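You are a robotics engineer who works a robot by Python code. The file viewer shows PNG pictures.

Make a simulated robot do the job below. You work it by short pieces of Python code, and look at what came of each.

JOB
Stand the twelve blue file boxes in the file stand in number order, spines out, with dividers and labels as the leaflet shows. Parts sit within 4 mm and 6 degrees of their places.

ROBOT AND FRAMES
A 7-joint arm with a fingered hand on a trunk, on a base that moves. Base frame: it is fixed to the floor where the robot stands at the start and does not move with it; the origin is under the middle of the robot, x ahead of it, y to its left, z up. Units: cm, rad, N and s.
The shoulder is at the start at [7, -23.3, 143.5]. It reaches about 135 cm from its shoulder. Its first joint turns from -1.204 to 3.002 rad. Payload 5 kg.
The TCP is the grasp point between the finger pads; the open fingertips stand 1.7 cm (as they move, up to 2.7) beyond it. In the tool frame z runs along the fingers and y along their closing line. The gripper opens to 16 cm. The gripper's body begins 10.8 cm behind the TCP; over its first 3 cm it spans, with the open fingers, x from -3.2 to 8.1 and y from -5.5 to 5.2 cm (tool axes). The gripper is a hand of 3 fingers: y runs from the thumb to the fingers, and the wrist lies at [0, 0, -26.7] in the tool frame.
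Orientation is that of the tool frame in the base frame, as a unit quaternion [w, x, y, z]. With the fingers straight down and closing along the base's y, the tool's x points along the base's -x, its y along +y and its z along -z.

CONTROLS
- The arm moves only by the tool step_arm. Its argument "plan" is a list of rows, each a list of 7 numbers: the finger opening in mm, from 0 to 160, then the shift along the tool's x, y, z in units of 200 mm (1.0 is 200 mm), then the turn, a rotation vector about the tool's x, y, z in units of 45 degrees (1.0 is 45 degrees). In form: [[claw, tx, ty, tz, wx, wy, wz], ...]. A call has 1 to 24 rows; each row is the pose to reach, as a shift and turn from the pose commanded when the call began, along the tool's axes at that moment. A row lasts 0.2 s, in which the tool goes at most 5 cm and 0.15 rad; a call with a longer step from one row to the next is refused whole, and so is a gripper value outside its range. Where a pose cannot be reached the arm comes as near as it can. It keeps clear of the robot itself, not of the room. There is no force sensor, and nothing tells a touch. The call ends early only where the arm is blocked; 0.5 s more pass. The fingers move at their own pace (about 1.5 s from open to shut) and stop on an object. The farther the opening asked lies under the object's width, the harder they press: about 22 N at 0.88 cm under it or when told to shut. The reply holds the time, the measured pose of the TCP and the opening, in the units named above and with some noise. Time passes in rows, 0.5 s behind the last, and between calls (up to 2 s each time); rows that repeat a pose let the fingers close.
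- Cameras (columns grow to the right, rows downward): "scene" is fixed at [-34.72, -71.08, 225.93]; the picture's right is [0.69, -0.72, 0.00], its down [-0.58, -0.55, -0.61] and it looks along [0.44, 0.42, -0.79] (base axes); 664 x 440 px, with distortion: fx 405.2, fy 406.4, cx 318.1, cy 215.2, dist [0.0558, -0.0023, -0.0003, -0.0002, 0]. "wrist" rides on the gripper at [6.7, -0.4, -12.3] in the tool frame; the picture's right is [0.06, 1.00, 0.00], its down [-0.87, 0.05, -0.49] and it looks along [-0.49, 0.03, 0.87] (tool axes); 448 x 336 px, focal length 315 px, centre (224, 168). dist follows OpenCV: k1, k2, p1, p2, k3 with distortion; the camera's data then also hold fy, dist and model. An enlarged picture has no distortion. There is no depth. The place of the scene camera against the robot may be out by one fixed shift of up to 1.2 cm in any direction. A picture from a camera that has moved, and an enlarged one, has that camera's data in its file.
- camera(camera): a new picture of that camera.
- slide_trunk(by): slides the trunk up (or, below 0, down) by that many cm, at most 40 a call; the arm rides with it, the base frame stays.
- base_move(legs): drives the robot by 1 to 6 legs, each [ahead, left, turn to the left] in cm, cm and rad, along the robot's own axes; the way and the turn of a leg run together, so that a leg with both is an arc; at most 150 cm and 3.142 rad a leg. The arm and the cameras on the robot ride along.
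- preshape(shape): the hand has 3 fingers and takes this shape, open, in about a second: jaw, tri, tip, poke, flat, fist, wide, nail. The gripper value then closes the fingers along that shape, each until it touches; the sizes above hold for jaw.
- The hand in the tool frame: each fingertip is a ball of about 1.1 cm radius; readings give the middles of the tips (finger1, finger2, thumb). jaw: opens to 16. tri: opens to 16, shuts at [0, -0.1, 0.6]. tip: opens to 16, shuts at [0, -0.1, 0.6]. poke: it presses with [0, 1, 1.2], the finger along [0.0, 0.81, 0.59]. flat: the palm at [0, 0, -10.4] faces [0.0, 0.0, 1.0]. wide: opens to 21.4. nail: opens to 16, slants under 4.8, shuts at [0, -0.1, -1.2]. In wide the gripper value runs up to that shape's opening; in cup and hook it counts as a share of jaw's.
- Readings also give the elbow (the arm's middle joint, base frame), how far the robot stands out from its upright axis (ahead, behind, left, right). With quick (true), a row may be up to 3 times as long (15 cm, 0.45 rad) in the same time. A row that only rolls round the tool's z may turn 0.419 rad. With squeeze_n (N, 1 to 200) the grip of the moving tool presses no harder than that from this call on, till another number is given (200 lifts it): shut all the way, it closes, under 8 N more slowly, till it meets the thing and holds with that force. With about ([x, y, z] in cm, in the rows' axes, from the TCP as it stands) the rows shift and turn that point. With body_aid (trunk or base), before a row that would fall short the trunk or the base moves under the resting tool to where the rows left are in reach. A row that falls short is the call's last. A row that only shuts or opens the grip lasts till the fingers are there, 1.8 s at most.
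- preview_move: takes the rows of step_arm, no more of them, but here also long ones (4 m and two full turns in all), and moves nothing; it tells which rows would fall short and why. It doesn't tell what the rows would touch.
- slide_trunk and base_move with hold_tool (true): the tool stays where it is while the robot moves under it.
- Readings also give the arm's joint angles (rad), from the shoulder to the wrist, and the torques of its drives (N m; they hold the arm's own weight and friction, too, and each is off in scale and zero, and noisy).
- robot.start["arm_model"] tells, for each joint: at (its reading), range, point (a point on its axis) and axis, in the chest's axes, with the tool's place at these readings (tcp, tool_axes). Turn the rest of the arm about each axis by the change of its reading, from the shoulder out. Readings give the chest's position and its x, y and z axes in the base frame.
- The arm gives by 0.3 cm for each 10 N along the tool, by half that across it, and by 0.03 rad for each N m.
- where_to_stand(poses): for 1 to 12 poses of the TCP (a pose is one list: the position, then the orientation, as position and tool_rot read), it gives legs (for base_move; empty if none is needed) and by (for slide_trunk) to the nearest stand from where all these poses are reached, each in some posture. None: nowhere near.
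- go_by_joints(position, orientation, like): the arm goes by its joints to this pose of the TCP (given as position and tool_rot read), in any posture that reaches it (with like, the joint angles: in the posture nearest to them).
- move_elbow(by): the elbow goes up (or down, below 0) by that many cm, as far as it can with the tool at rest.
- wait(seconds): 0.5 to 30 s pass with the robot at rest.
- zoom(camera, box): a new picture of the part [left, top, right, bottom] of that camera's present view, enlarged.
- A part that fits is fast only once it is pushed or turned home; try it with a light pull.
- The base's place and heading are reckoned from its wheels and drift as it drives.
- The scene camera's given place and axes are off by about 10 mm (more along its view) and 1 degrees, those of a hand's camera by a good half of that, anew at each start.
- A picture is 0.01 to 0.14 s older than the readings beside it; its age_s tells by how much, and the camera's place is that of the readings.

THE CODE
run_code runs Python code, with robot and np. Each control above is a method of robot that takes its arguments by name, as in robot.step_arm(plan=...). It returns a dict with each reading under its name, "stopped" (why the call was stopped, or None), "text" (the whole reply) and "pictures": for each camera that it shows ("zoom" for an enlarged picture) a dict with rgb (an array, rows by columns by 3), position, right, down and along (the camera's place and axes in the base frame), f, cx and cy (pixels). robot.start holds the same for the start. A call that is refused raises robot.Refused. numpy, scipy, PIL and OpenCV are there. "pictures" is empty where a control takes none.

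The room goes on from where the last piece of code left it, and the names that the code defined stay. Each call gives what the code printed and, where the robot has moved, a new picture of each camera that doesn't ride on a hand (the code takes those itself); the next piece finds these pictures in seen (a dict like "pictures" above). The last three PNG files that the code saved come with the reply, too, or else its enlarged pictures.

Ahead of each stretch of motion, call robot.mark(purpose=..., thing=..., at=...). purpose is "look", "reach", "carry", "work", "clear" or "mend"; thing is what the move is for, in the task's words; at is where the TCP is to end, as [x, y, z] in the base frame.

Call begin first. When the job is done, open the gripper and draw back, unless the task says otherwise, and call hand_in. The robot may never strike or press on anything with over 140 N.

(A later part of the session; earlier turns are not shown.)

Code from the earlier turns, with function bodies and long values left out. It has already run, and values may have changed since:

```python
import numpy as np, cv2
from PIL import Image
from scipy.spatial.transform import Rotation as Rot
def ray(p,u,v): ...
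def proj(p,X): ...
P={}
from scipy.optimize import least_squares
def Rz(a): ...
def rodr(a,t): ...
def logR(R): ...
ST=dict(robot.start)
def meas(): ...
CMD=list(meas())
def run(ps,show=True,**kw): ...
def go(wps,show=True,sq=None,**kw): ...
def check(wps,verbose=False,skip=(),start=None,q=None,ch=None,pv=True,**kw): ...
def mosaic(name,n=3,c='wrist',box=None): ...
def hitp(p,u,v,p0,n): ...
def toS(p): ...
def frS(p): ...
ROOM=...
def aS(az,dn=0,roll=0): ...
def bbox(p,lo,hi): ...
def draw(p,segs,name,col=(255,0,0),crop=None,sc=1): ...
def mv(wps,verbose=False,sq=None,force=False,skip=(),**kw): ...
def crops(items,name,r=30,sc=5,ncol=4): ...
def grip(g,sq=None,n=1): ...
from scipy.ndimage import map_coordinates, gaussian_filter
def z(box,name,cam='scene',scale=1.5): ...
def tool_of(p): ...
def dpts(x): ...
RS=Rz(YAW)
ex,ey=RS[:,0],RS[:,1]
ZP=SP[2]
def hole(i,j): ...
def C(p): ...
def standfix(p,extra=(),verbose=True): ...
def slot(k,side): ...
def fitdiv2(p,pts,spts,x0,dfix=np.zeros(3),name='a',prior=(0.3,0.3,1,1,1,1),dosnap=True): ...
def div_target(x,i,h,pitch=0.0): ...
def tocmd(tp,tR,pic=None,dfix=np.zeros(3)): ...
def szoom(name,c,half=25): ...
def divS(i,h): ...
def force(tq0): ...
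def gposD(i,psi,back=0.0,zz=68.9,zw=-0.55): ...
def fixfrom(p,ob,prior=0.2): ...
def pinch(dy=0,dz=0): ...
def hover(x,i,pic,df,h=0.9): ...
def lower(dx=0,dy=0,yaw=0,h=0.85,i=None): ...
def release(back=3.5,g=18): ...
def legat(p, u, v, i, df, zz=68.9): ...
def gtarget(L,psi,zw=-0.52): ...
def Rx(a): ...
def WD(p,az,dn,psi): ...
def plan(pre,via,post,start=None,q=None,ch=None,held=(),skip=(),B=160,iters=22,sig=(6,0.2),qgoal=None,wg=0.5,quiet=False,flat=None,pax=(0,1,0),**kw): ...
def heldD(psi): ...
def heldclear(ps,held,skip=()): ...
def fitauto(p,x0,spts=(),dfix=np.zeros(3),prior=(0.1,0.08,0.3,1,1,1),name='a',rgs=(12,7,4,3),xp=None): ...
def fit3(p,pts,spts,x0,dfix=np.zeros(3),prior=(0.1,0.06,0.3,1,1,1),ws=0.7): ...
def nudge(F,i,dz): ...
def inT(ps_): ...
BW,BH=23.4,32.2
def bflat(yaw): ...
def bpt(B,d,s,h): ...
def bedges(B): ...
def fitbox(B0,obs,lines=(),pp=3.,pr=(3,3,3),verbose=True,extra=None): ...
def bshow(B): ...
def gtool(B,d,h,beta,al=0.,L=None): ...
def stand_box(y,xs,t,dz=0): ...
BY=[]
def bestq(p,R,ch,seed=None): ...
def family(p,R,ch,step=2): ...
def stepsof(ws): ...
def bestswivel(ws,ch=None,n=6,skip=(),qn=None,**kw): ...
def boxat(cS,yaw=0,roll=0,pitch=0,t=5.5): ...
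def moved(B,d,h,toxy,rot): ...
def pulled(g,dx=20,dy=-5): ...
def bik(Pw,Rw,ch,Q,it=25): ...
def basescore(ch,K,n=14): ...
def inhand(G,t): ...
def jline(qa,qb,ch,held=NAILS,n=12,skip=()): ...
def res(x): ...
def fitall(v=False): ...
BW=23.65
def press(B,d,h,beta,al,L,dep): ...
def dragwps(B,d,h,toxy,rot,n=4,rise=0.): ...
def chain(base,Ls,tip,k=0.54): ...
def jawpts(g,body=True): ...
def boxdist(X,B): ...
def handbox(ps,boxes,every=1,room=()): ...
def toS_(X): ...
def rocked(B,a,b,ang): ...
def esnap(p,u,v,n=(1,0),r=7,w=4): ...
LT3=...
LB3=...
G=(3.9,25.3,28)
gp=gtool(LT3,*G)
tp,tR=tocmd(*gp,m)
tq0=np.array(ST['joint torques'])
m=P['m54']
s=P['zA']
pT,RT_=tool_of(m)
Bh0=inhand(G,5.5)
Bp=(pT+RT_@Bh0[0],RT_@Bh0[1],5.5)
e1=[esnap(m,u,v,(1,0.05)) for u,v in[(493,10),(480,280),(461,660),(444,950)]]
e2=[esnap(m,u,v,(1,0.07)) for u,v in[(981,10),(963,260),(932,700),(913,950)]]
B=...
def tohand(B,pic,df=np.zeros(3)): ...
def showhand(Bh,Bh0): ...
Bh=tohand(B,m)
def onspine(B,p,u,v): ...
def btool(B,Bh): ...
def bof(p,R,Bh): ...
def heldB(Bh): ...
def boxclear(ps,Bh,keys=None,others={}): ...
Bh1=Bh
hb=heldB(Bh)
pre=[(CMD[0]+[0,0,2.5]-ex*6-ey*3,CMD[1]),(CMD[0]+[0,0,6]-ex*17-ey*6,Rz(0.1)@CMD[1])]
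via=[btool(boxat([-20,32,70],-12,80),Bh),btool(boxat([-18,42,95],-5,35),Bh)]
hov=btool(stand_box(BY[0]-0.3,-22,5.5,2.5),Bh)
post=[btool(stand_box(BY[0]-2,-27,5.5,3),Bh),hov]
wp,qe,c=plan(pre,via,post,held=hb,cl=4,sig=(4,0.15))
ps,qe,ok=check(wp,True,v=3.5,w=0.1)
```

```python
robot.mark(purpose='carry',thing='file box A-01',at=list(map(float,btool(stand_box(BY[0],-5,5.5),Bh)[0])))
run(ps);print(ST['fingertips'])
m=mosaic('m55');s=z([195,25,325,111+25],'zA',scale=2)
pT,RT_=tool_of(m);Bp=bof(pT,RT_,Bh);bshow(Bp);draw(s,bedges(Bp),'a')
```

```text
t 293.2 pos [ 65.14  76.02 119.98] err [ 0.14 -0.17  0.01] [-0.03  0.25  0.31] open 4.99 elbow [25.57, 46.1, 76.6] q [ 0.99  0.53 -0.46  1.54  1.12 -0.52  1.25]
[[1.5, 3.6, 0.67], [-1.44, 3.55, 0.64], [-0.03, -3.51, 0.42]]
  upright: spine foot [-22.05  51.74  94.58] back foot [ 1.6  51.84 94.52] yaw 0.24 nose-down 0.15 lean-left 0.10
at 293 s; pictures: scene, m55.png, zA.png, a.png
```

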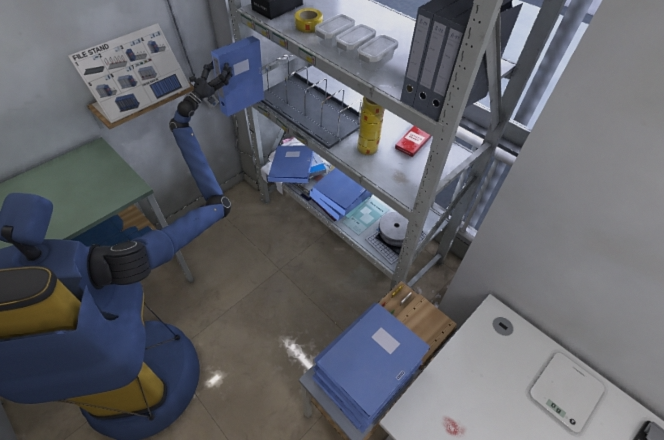

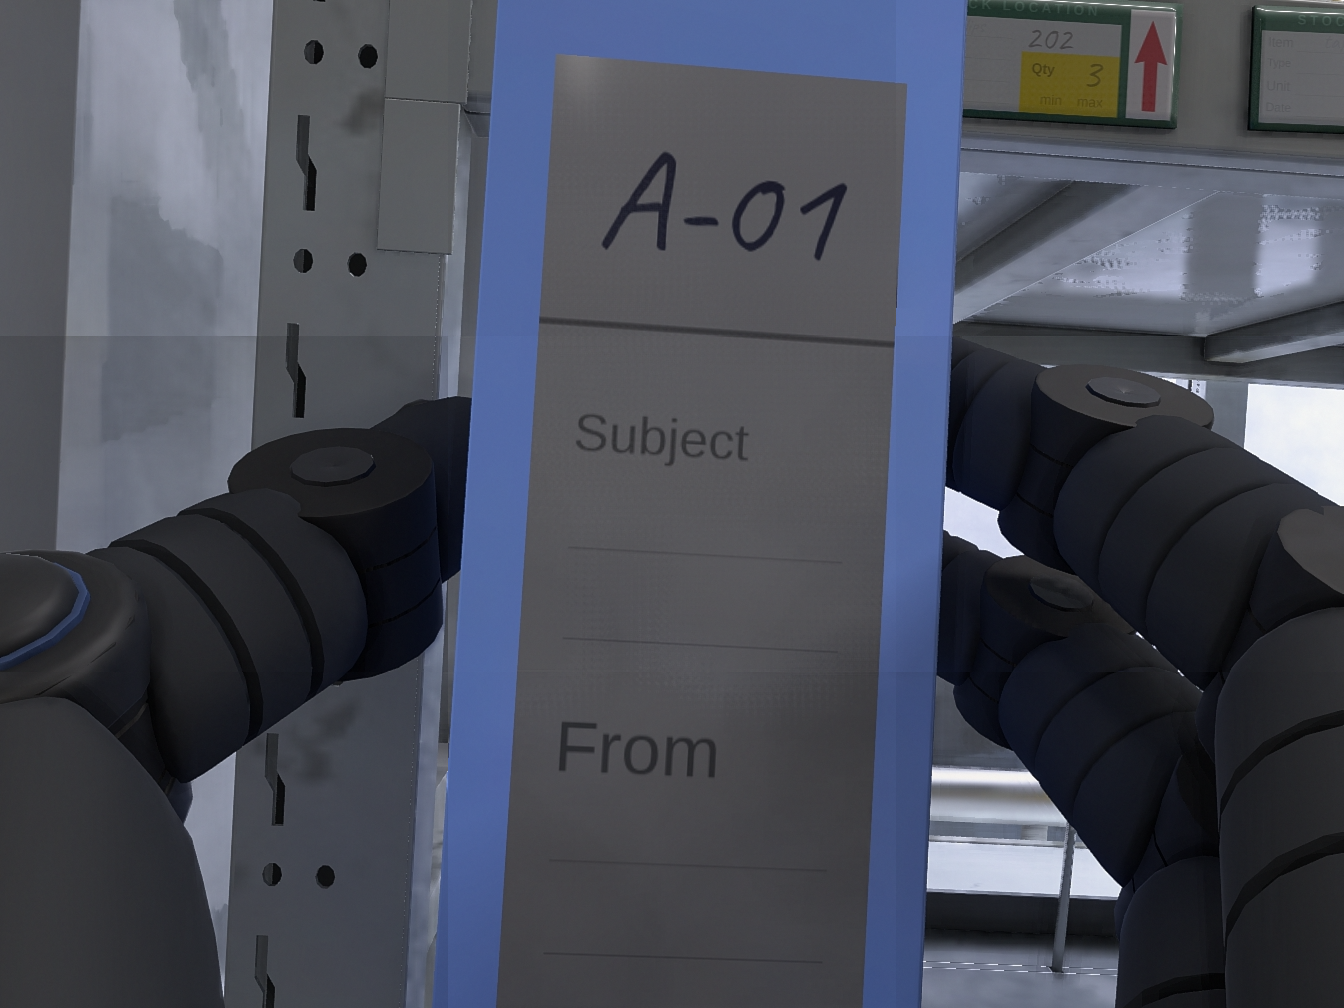

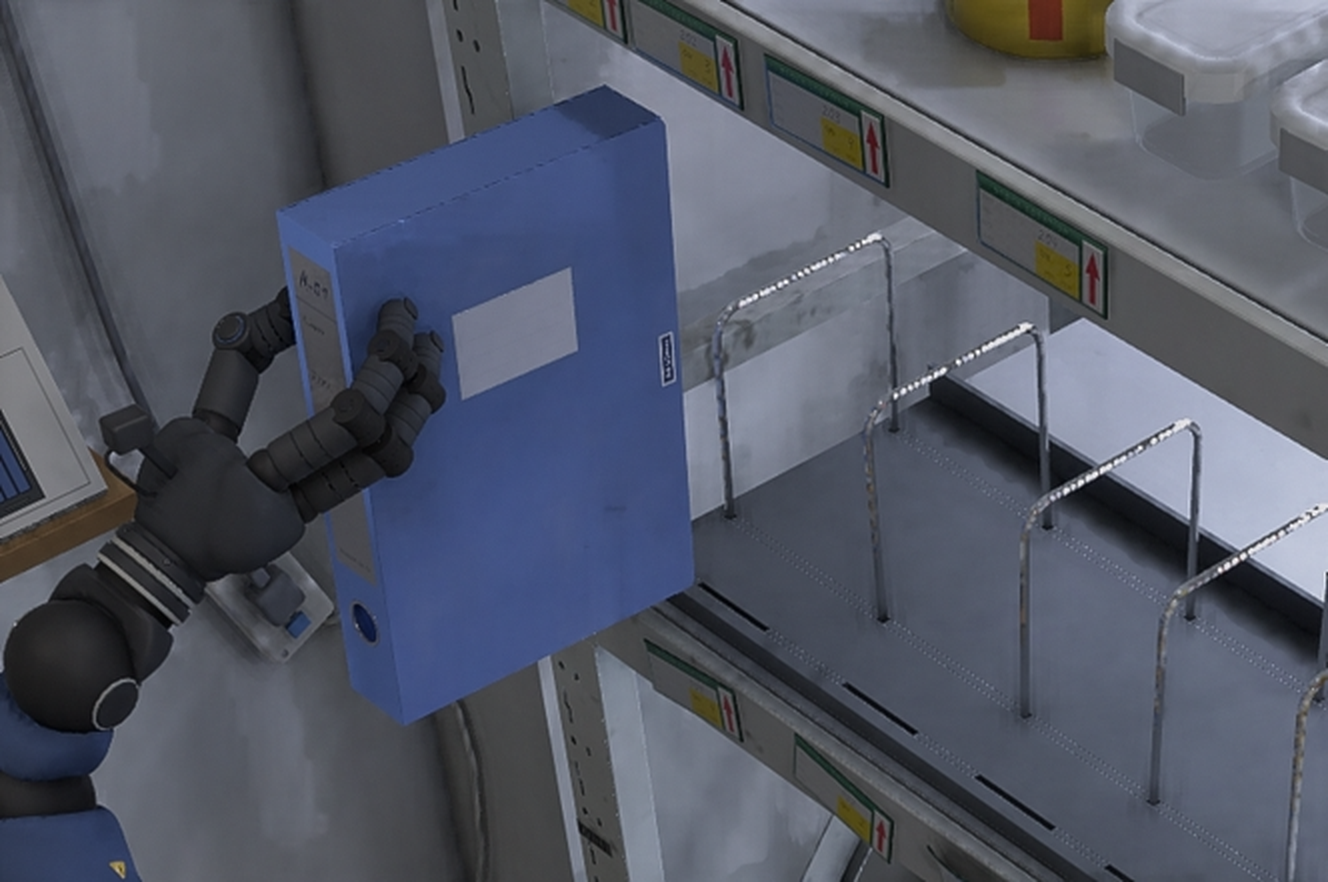

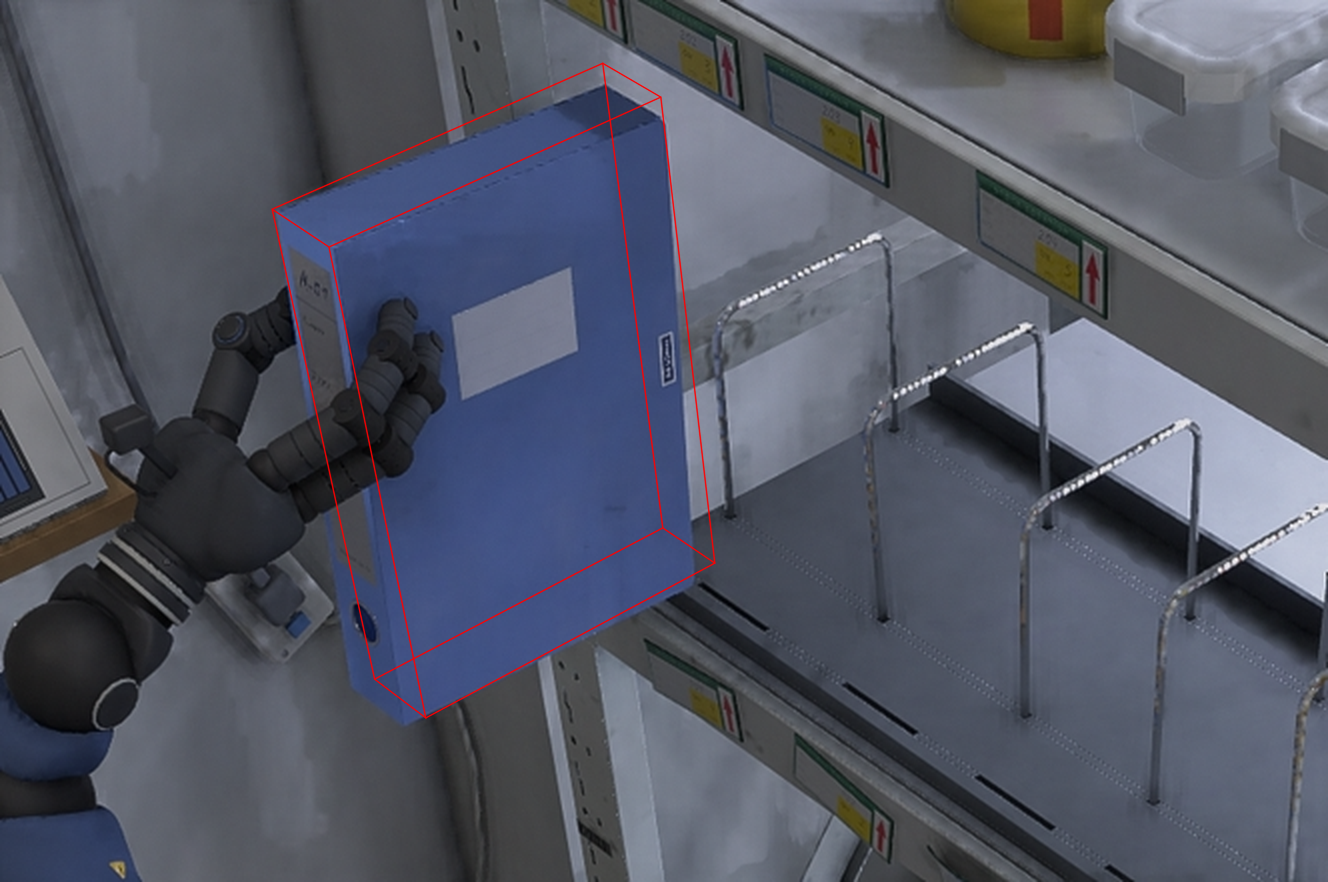

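```python
def cready(p,df=None):
    q=C(p);q['ready']=True
    if df is not None:q['position']=q['position']+df
    return q
def visedges(B,o):
    """box edges seen from o: (a,b,silhouette?)"""
    L=B[1].T@(o-B[0]);t=B[2]/2;vis={('d',0):L[0]<0,('d',1):L[0]>BW,('s',0):L[1]<-t,('s',1):L[1]>t,('h',0):L[2]<0,('h',1):L[2]>BH};E=[]
    for i in(0,1):
        for j in(0,1):
            for f1,f2,a,b in[(('d',i),('s',j),(BW*i,2*j-1,0),(BW*i,2*j-1,BH)),(('d',i),('h',j),(BW*i,-1,BH*j),(BW*i,1,BH*j)),(('s',i),('h',j),(0,2*i-1,BH*j),(BW,2*i-1,BH*j))]:
                if vis[f1] or vis[f2]:E.append((a,b,vis[f1]!=vis[f2]))
    return E
def edgeobs(B,pc,r,step=1.5,thr=1.0,inner=True,skipf=None,occ=()):
    im=pc['rgb'].astype(np.float32);H_,W_=im.shape[:2];blue=(im[...,2]-im[...,0])/(im.sum(2)/3+25)*60;lum=np.log(im.sum(2)/3+10)*45;out=[]
    ss=np.arange(-r-5,r+5.01,0.5);cen=proj(pc,bpt(B,BW/2,0,BH/2))[0]
    for a,b,sil_ in visedges(B,pc['position']):
        if (not sil_ and not inner) or (skipf and skipf(a,b)):continue
        A,Bb=bpt(B,*a),bpt(B,*b);n=max(int(np.linalg.norm(Bb-A)/step),3)
        for u in np.linspace(0,1,n+2)[1:-1]:
            X=A+(Bb-A)*u
            if (X-pc['position'])@pc['along']<2:continue
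            if occ and any(boxdist(pc['position']+(X-pc['position'])*np.linspace(0.5,0.995,200)[:,None],ob).min()<0.2 for ob in occ):continue
            uv,uv2=proj(pc,[X,X+(Bb-A)*0.01]);t=(uv2-uv)/np.linalg.norm(uv2-uv);nn=np.array([-t[1],t[0]])
            if not(8<uv[0]<W_-8 and 8<uv[1]<H_-8):continue
            if nn@(uv-cen)<0:nn=-nn
            Pn=uv+ss[:,None,None]*nn+np.linspace(-3,3,3)[None,:,None]*t;sm=lambda I:map_coordinates(I,[Pn[...,1],Pn[...,0]],order=1,mode='nearest').mean(1)
            bl,lu=sm(blue),sm(lum);gb=gaussian_filter(bl,2.2,order=1,mode='nearest')*2;gl=gaussian_filter(lu,2.2,order=1,mode='nearest')*2
            inb=np.roll(bl,7)>14;outb=np.roll(bl,-7)>14
            g=np.where(inb,np.maximum(-gb,0)+0.5*np.abs(gl),0) if sil_ else np.where(inb&outb,np.abs(gl),0);g[:10]=0;g[-10:]=0;k=g.argmax()
            if g[k]>thr and 10<k<len(ss)-11:
                dk=0.5*(g[k-1]-g[k+1])/(g[k-1]-2*g[k]+g[k+1]-1e-9);e=uv+(ss[k]+0.5*dk)*nn;out.append((pc,a,b,e[0],e[1],1 if sil_ else 0.6))
    return out
def fitedges(B0,pcs,obs=(),rs=(14,7,4),pp=2.,pr=(4,4,4),ws=None,extra=None,name='a',lines0=(),**kw):
    B=B0;ws=ws or [0.35]*len(pcs)
    def mk(x): return (B0[0]+RS@x[:3],Rot.from_rotvec(RS@x[3:]).as_matrix()@B0[1],B0[2])
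    x=np.zeros(6)
    for r in rs:
        Ls=[(l,w) for pc,w in zip(pcs,ws) for l in edgeobs(B,pc,r,**kw)]+[(l+(1,) if len(l)==5 else l,0.7) for l in lines0]
        OO=np.array([l[0]['position'] for l,w in Ls]);DD=np.array([ray(l[0],l[3],l[4])[1] for l,w in Ls]);FF=np.array([l[0]['f'] for l,w in Ls]);WW=np.array([l[5]*w for l,w in Ls])
        LA=np.array([l[1] for l,w in Ls])*[1,B0[2]/2,1];LB_=np.array([l[2] for l,w in Ls])*[1,B0[2]/2,1]
        def lr(B):
            n=np.cross(B[0]+LA@B[1].T-OO,B[0]+LB_@B[1].T-OO);return (n*DD).sum(1)/np.linalg.norm(n,axis=1)*FF
        def res(x):
            B=mk(x);d=lr(B);c=max(r/4,1.2);rr=[np.sign(d)*c*np.sqrt(np.log1p((d/c)**2))*WW]
            for o in obs:rr.append((proj(o[0],bpt(B,*o[1]))[0]-o[2:4])*(o[4] if len(o)>4 else 1))
            return np.concatenate(rr+[np.array(extra(B)) if extra else np.zeros(0),x[:3]/pp,np.degrees(x[3:])/pr])
        o=least_squares(res,x);x=o.x;B=mk(x)
    d=lr(B);sd=np.sqrt(np.diag(np.linalg.inv(o.jac.T@o.jac)))
    print('edges',len(d),'within 2px',int((abs(d)<2).sum()),'pts',o.fun[len(d):-6].round(1),'sd',sd[:3].round(2),np.degrees(sd[3:]).round(2));bshow(B)
    if name:
        for i,pc in enumerate(pcs):
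            im=np.ascontiguousarray(pc['rgb']).copy()
            for a,b,_ in visedges(B,pc['position']):
                X=np.linspace(bpt(B,*a),bpt(B,*b),30);X=X[(X-pc['position'])@pc['along']>2]
                if len(X)>1:cv2.polylines(im,[(proj(pc,X)*16).astype(np.int32)],False,(255,0,0),1,cv2.LINE_AA,4)
            for (l,w),dd in zip(Ls,d):
                if l[0] is pc:cv2.circle(im,(int(round(l[3])),int(round(l[4]))),2,(0,255,0) if abs(dd)<2 else (255,255,0),-1)
            if i<len(name):Image.fromarray(im).save(name[i]+'.png')
    return B
m=P['m55'];s=P['zA'];sc=cready(s);mc=cready(m)
B=fitbox(Bp,[(s,(0,1,BH),276,211),(s,(0,-1,BH),332,247),(s,(BW,1,BH),605,85),(s,(BW,-1,BH),664,121),(s,(0,-1,0),404,725),(s,(0,1,0),352,689),(s,(BW,-1,0),695,585)],pp=0.3,pr=(2,10,2))
LW=2.1/2.75
lab=[(mc,(0,LW,30.5),556,55,0.3),(mc,(0,-LW,30.5),907,84,0.3),(mc,(0,LW,27.33),540,319.5,0.3),(mc,(0,-LW,27.33),894,344,0.3)]
Bs=fitedges(B,[sc],name='a')
Bw=fitedges(B,[mc],lab,name='')
Bb=fitedges(B,[sc,mc],lab,name='ab')
print([onspine(Bw,m,*l[2:4]) for l in lab])
print('hole',proj(mc,hole(1,1)),proj(sc,[hole(0,0),hole(1,0),hole(1,1)]))
```

```text
res [-0.5 -0.7  0.6  1.5  0.7 -0.4 -0.5 -2.   0.2  1.4  0.9 -1.8 -0.5  1.8] sd [0.1  0.16 0.12] [0.15 0.1  0.17]
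  upright: spine foot [-23.25  52.51  94.11] back foot [ 0.37 52.7  92.81] yaw 0.47 nose-down 3.17 lean-left -0.37
edges 97 within 2px 93 pts [] sd [0.24 0.41 0.29] [0.35 0.27 0.39]
  upright: spine foot [-23.51  52.19  94.46] back foot [ 0.1  52.33 93.22] yaw 0.34 nose-down 2.99 lean-left -0.79
Traceback (most recent call last):
  File "code174", line 65, in <module>
    Bw=fitedges(B,[mc],lab,name='')
  File "code174", line 40, in fitedges
    LA=np.array([l[1] for l,w in Ls])*[1,B0[2]/2,1];LB_=np.array([l[2] for l,w in Ls])*[1,B0[2]/2,1]
       ~~~~~~~~~~~~~~~~~~~~~~~~~~~~~~^~~~~~~~~~~~~~
ValueError: operands could not be broadcast together with shapes (0,) (3,)
at 293 s; pictures: a.png
```

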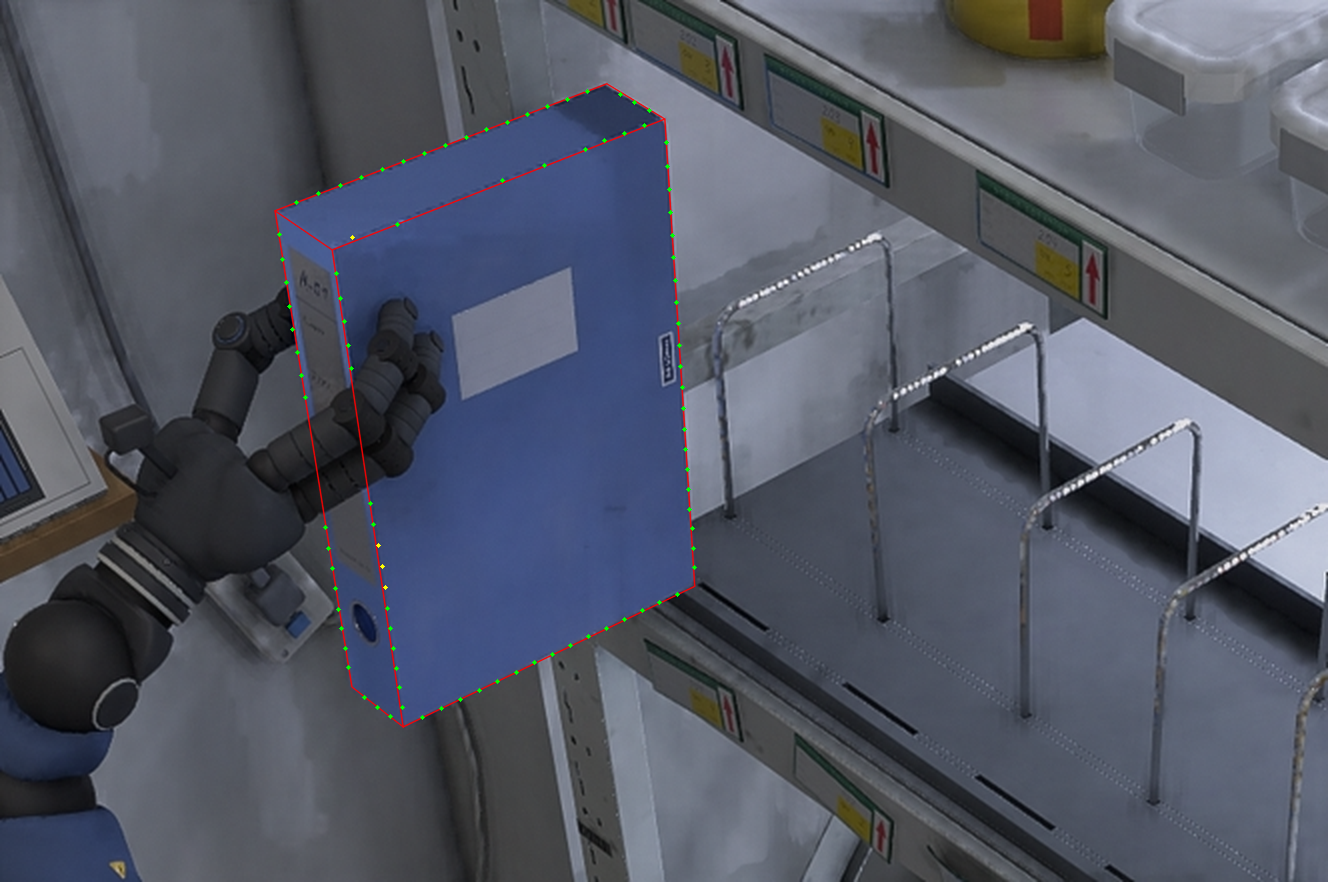

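```python
Bw=fitbox(Bp,lab,pp=1,pr=(2,5,1))
Bw=fitedges(Bw,[mc],lab,name='b',step=0.6,pr=(2,5,1))
print([onspine(Bw,m,*l[2:4]) for l in lab])
print('hole',proj(mc,hole(1,1)),proj(sc,[hole(0,0),hole(1,0),hole(1,1)]))
crops([(m,1057,969),(s,730,516),(s,883,620),(s,1048,527)],'a',r=25,sc=6)
```

```text
res [ 0.3 -0.3 -0.1 -0.4  0.2  0.4 -0.5  0.2] sd [0.72 0.23 0.04] [0.44 1.36 0.9 ]
  upright: spine foot [-22.63  51.68  94.76] back foot [ 1.   51.76 93.8 ] yaw 0.22 nose-down 2.33 lean-left 0.16
edges 37 within 2px 26 pts [-0.3 -0.5  0.5 -0.3 -1.   0.2  0.6  0.6] sd [0.22 0.07 0.04] [0.15 0.5  0.8 ]
  upright: spine foot [-23.93  51.81  94.79] back foot [-0.35 51.81 92.91] yaw 0.01 nose-down 4.55 lean-left -0.06
[array([ 2.36, 30.68]), array([-1.89, 30.71]), array([ 2.32, 27.5 ]), array([-1.89, 27.52])]
hole [[820.67 960.45]] [[ 730.03  515.87]
 [ 882.6   618.56]
 [1047.68  526.18]]
at 293 s; pictures: b.png, a.png
```

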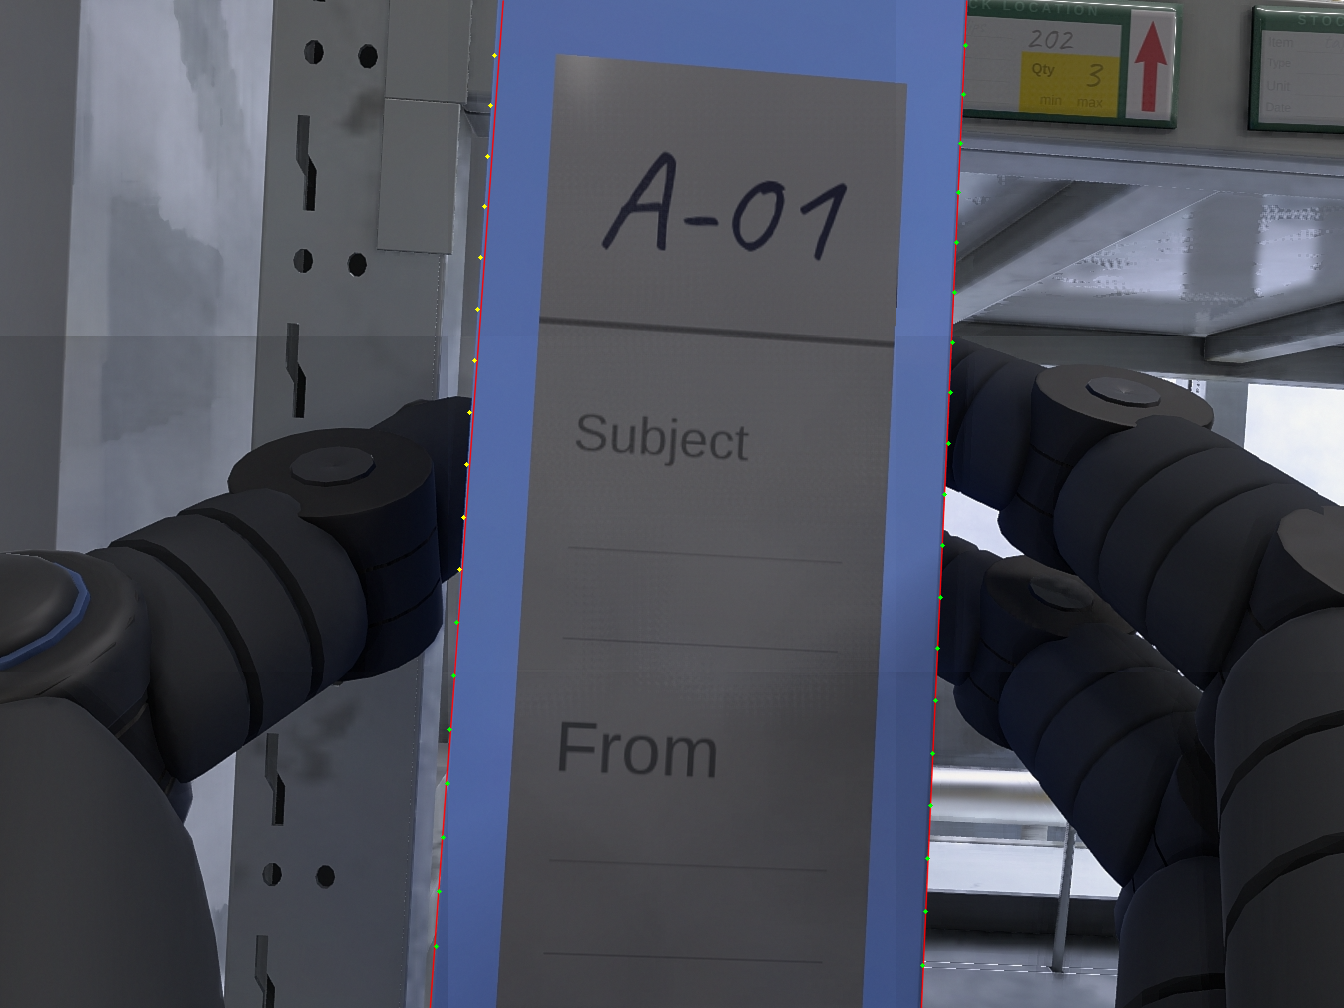

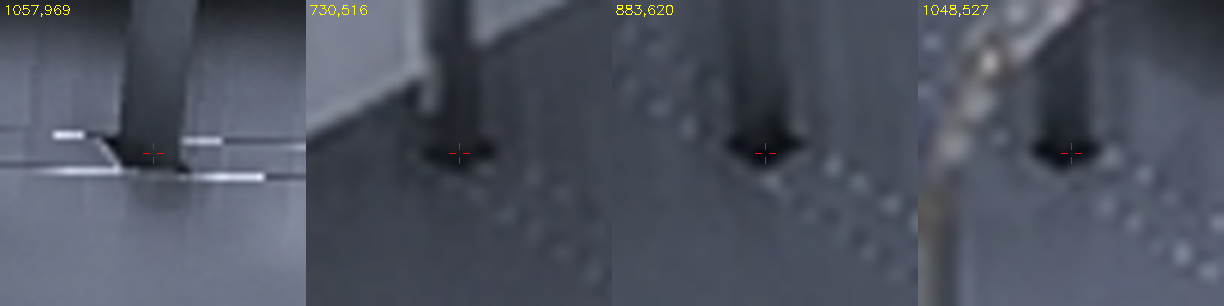

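```python
print(proj(mc,hole(2,1)))
df=fixfrom(m,[(hole(2,1),1055.3,969)],0.15);mc=cready(m,df)
def labpts(mc,t,uvs,w=0.3):
    sl,sr=(t/2-0.47)/(t/2),-(t/2-0.85)/(t/2)
    return [(mc,(0,s_,h_),u,v,w) for (s_,h_),(u,v) in zip([(sl,30.5),(sr,30.5),(sl,27.33),(sr,27.33)],uvs)]
lab=labpts(mc,5.5,[(556,55),(907,84),(540,319.5),(894,344)],0.1)
B1=fitedges(Bs,[sc],lab,name='',rs=(6,4))
Bh=tohand(B1,m,df);showhand(Bh,Bh1)
print('post edge',[toS(hitp(mc,u,v,frS([-2.3,0,0]),ex)).round(1) for u,v in[(446,280),(412,950),(262,280),(224,950)]])
```

```text
[[1048.22  969.65]]
fix [ 0.11  0.33 -0.1 ] [-0.9  0.2]
edges 102 within 2px 96 pts [-0.4 -0.7  0.9 -0.1 -0.8  0.7  0.5  1.1] sd [0.07 0.12 0.06] [0.23 0.24 0.32]
  upright: spine foot [-23.56  52.16  94.51] back foot [ 0.05 52.32 93.13] yaw 0.40 nose-down 3.36 lean-left -0.48
  in hand: turn about box axes (d,left,up) [0.58 3.21 0.14] TCP in box [ 3.49  0.21 25.71]
post edge [array([ -2.3,  59.4, 126.1]), array([ -2.3,  59.2, 104.5]), array([ -2.3,  65.1, 125.7]), array([ -2.3,  65.1, 104.3])]
at 293 s; pictures: none, as the robot has not moved
```

```python
dfb=df*np.array([1,0.7,1])
def cmdbox(Bt,Bh,pic,df):return tocmd(*btool(Bt,Bh),pic,df)
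def sbox(y,xs,t,dz=0,yaw=0,pitch=0,lean=0):
    R=RS@Rz(np.radians(yaw))@rodr(np.array([0,1.,0]),np.radians(pitch))@rodr(np.array([1.,0,0]),np.radians(-lean));return (frS([xs,y,ZP+dz]),R,t)
Bh=tohand(B1,m,df)
wp=[cmdbox(sbox(BY[0]-0.45,-19.5,5.5,1.4,pitch=-0.3),Bh,m,df),cmdbox(sbox(BY[0]-0.4,-14,5.5,0.9,pitch=-0.4),Bh,m,df),cmdbox(sbox(BY[0]-0.05,-6.3,5.5,0.55,pitch=-0.3),Bh,m,df)]
ps,qe,ok=check(wp,v=2,w=0.04,blend=2);handbox([ps[-1][:2]+(55,),ps[-1][:2]+(74,)],{},1,('postL','upper'))
if ok:
    run(ps)
    m=mosaic('m56');s=z([215,35,345,135],'zA',scale=2);sc=cready(s)
    Bp=bof(tool_of(m)[0]+df,tool_of(m)[1],Bh);bshow(Bp)
    B2=fitedges(Bp,[sc],pp=0.15,pr=(0.5,3,1),skipf=lambda a,b:a[2]==BH and b[2]==BH)
```

```text
rows 11 min self 16.2 margin 0.36 err 0.000 clr 11 green 9 qend [ 1.09  0.56 -0.44  1.1   0.89 -0.29  1.61]
every row is in reach
0 [ -3.1  52.2 118.3] g 55 postL 1.5(18) upper 11.1(0) zmin 99.0
1 [ -3.1  52.2 118.3] g 74 postL 1.0(17) upper 11.1(0) zmin 99.0
t 296.3 pos [ 80.65  75.   118.17] err [ 0.07 -0.04 -0.08] [-0.03  0.35  0.12] open 4.99 elbow [27.35, 46.64, 80.89] q [ 1.08  0.56 -0.44  1.13  0.89 -0.3   1.58]
  upright: spine foot [-6.4  52.36 92.36] back foot [17.25 52.32 92.41] yaw -0.09 nose-down -0.13 lean-left 0.05
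edges 65 within 2px 59 pts [] sd [0.09 0.12 0.1 ] [0.43 0.33 0.3 ]
  upright: spine foot [-6.61 52.49 92.36] back foot [17.03 52.54 92.23] yaw 0.12 nose-down 0.33 lean-left 0.01
at 296 s; pictures: scene, m56.png, zA.png, a.png
```

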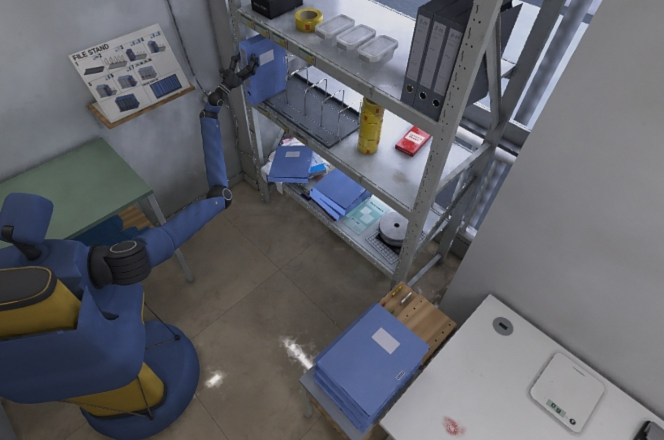

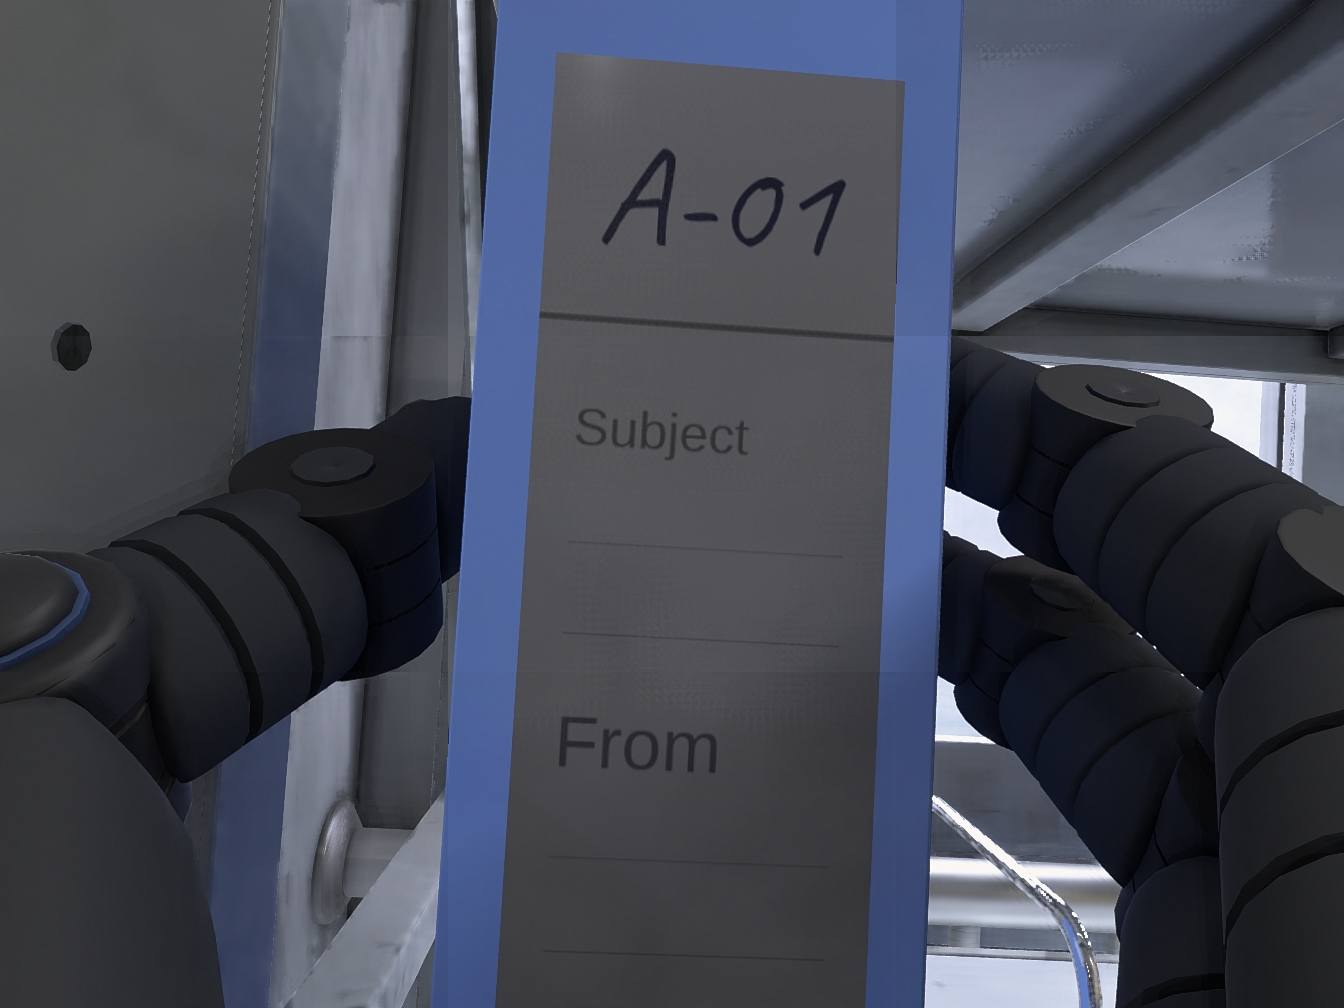

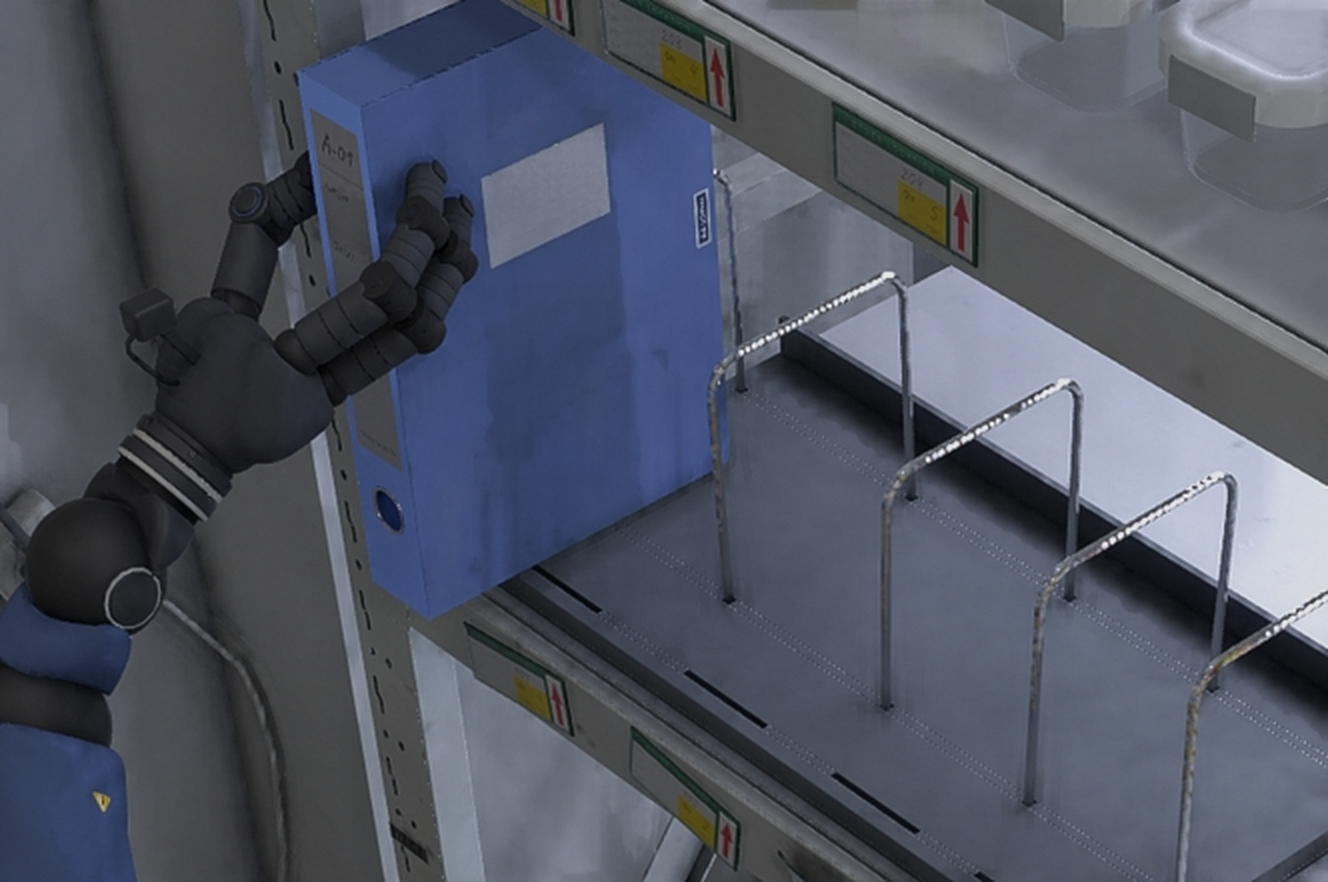

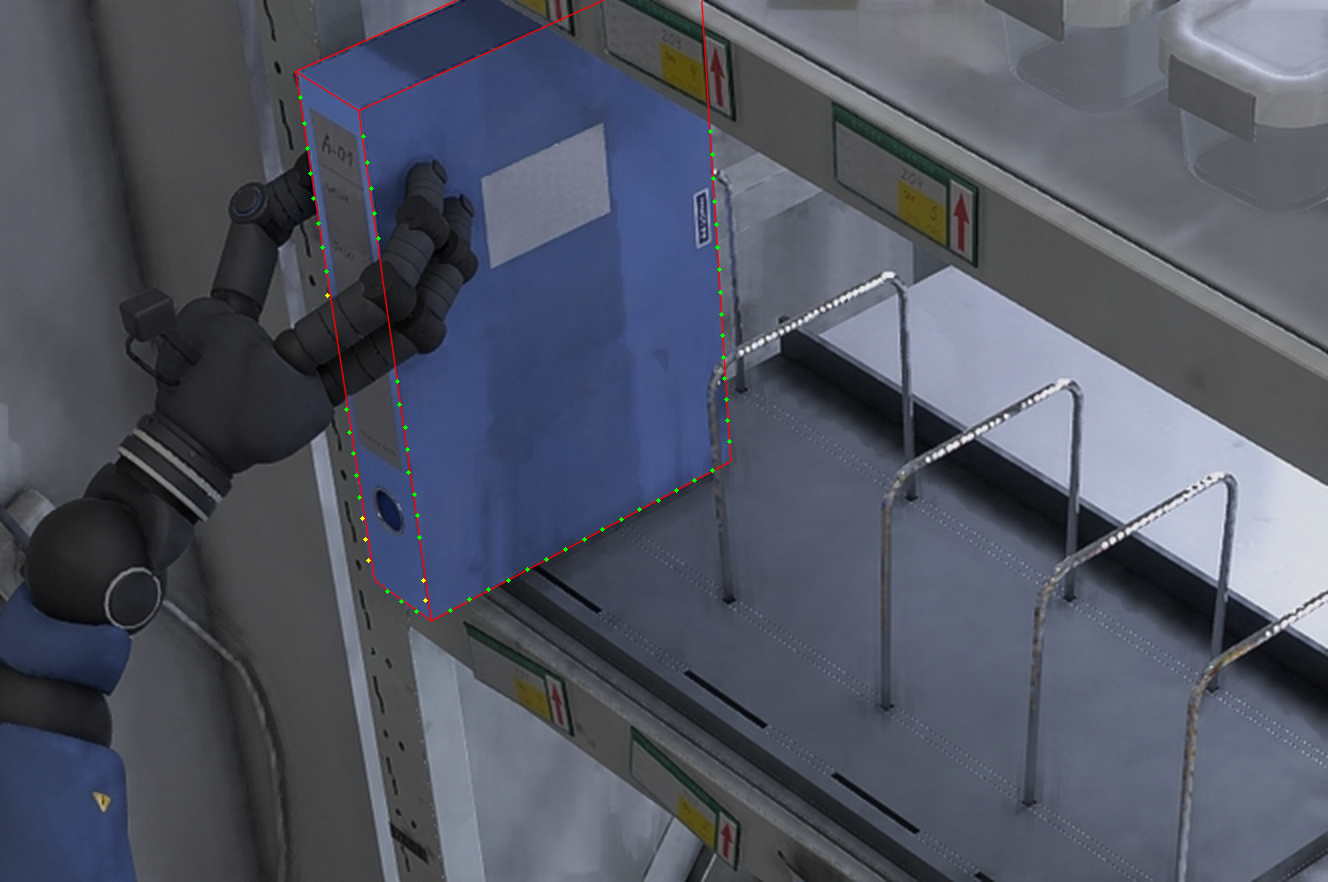

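```python
def pushpose(xS,yS,h=11,az=10,dn=-15):
    """lower fingertip's front at (xS,yS), h over the plate"""
    R=aS(az,dn);return frS([xS-1.1,yS,ZP+h])-R@np.array([-1.5,1.1,0.6]),R
go([(CMD[0]-ey*0.2-[0,0,0.5],CMD[1])],v=0.4)
def letgo(g,back=8):
    robot.mark(purpose='clear',thing='file box',at=list(map(float,CMD[0]-CMD[1][:,2]*back)))
    run([(CMD[0],CMD[1],float(g))],show=False);print(ST['fingertips'])
letgo(74)
off=CMD[0]-meas()[0]-df;pp_=pushpose(-8.2,BY[0]-0.5);print(off)
wp=[(CMD[0]-CMD[1][:,2]*8.2,CMD[1],74),(pp_[0]-ex*2+[0,0,4],pp_[1],0),(pp_[0]-df,pp_[1],0)]
ps,qe,ok=check(wp,v=2.5,blend=2);handbox(ps,{'B':sbox(BY[0],-6.5,5.5)},2,('postL','mid'))
```

```text
t 297.5 pos [ 80.68  74.82 117.76] err [ 0.11 -0.02  0.01] [-0.03  0.35  0.12] open 4.99 elbow [27.34, 46.44, 80.53] q [ 1.07  0.56 -0.44  1.14  0.89 -0.3   1.58]
[[1.48, 4.81, 0.63], [-1.45, 4.91, 0.58], [-0.04, -4.94, 0.45]]
[-0.3  -0.31  0.07]
rows 10 min self 16.4 margin 0.48 err 0.000 clr 13 postL 14 qend [ 0.81  0.59 -0.33  1.5   0.82 -0.65  1.61]
every row is in reach
0 [ -3.6  52.  117.4] g 74 B 0.7(16) postL 1.5(17) mid 16.1(32) zmin 98.2
2 [ -7.2  52.  115.2] g 74 B 0.8(16) postL 4.0(16) mid 16.9(32) zmin 95.9
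4 [-10.5  52.2 112.2] g 57 B 1.9(8) postL 7.5(16) mid 18.6(10) zmin 94.6
6 [-12.   52.5 108.6] g 5 B 3.1(8) postL 9.8(16) mid 16.1(8) zmin 95.6
8 [-10.8  52.4 104.9] g 0 B 2.1(8) postL 9.1(16) mid 12.4(8) zmin 92.9
9 [-10.6  52.3 104.4] g 0 B 1.8(8) postL 8.9(16) mid 11.8(8) zmin 92.4
at 299 s; pictures: scene
```

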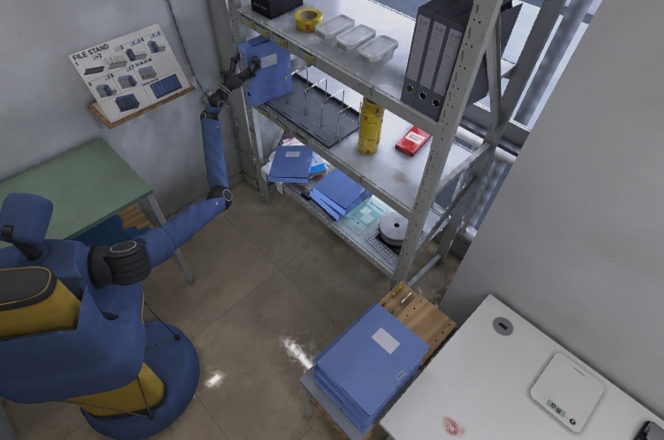

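```python
s0_=z([215,35,345,135],'zB',scale=2)
robot.mark(purpose='reach',thing='spine of file box A-01',at=list(map(float,pp_[0])))
run(ps);print(ST['fingertips'])
m=mosaic('m57');s=z([215,35,345,135],'zA',scale=2)
```

```text
t 301.3 pos [ 73.2   75.89 104.27] err [ 0.05  0.08 -0.1 ] [-0.06  0.02  0.33] open 1.07 elbow [23.93, 38.98, 71.17] q [ 0.81  0.6  -0.35  1.52  0.83 -0.66  1.6 ]
[[1.52, 1.88, 0.63], [-1.52, 1.88, 0.62], [-0.04, -1.44, 0.51]]
at 301 s; pictures: scene, zB.png, m57.png, zA.png
```

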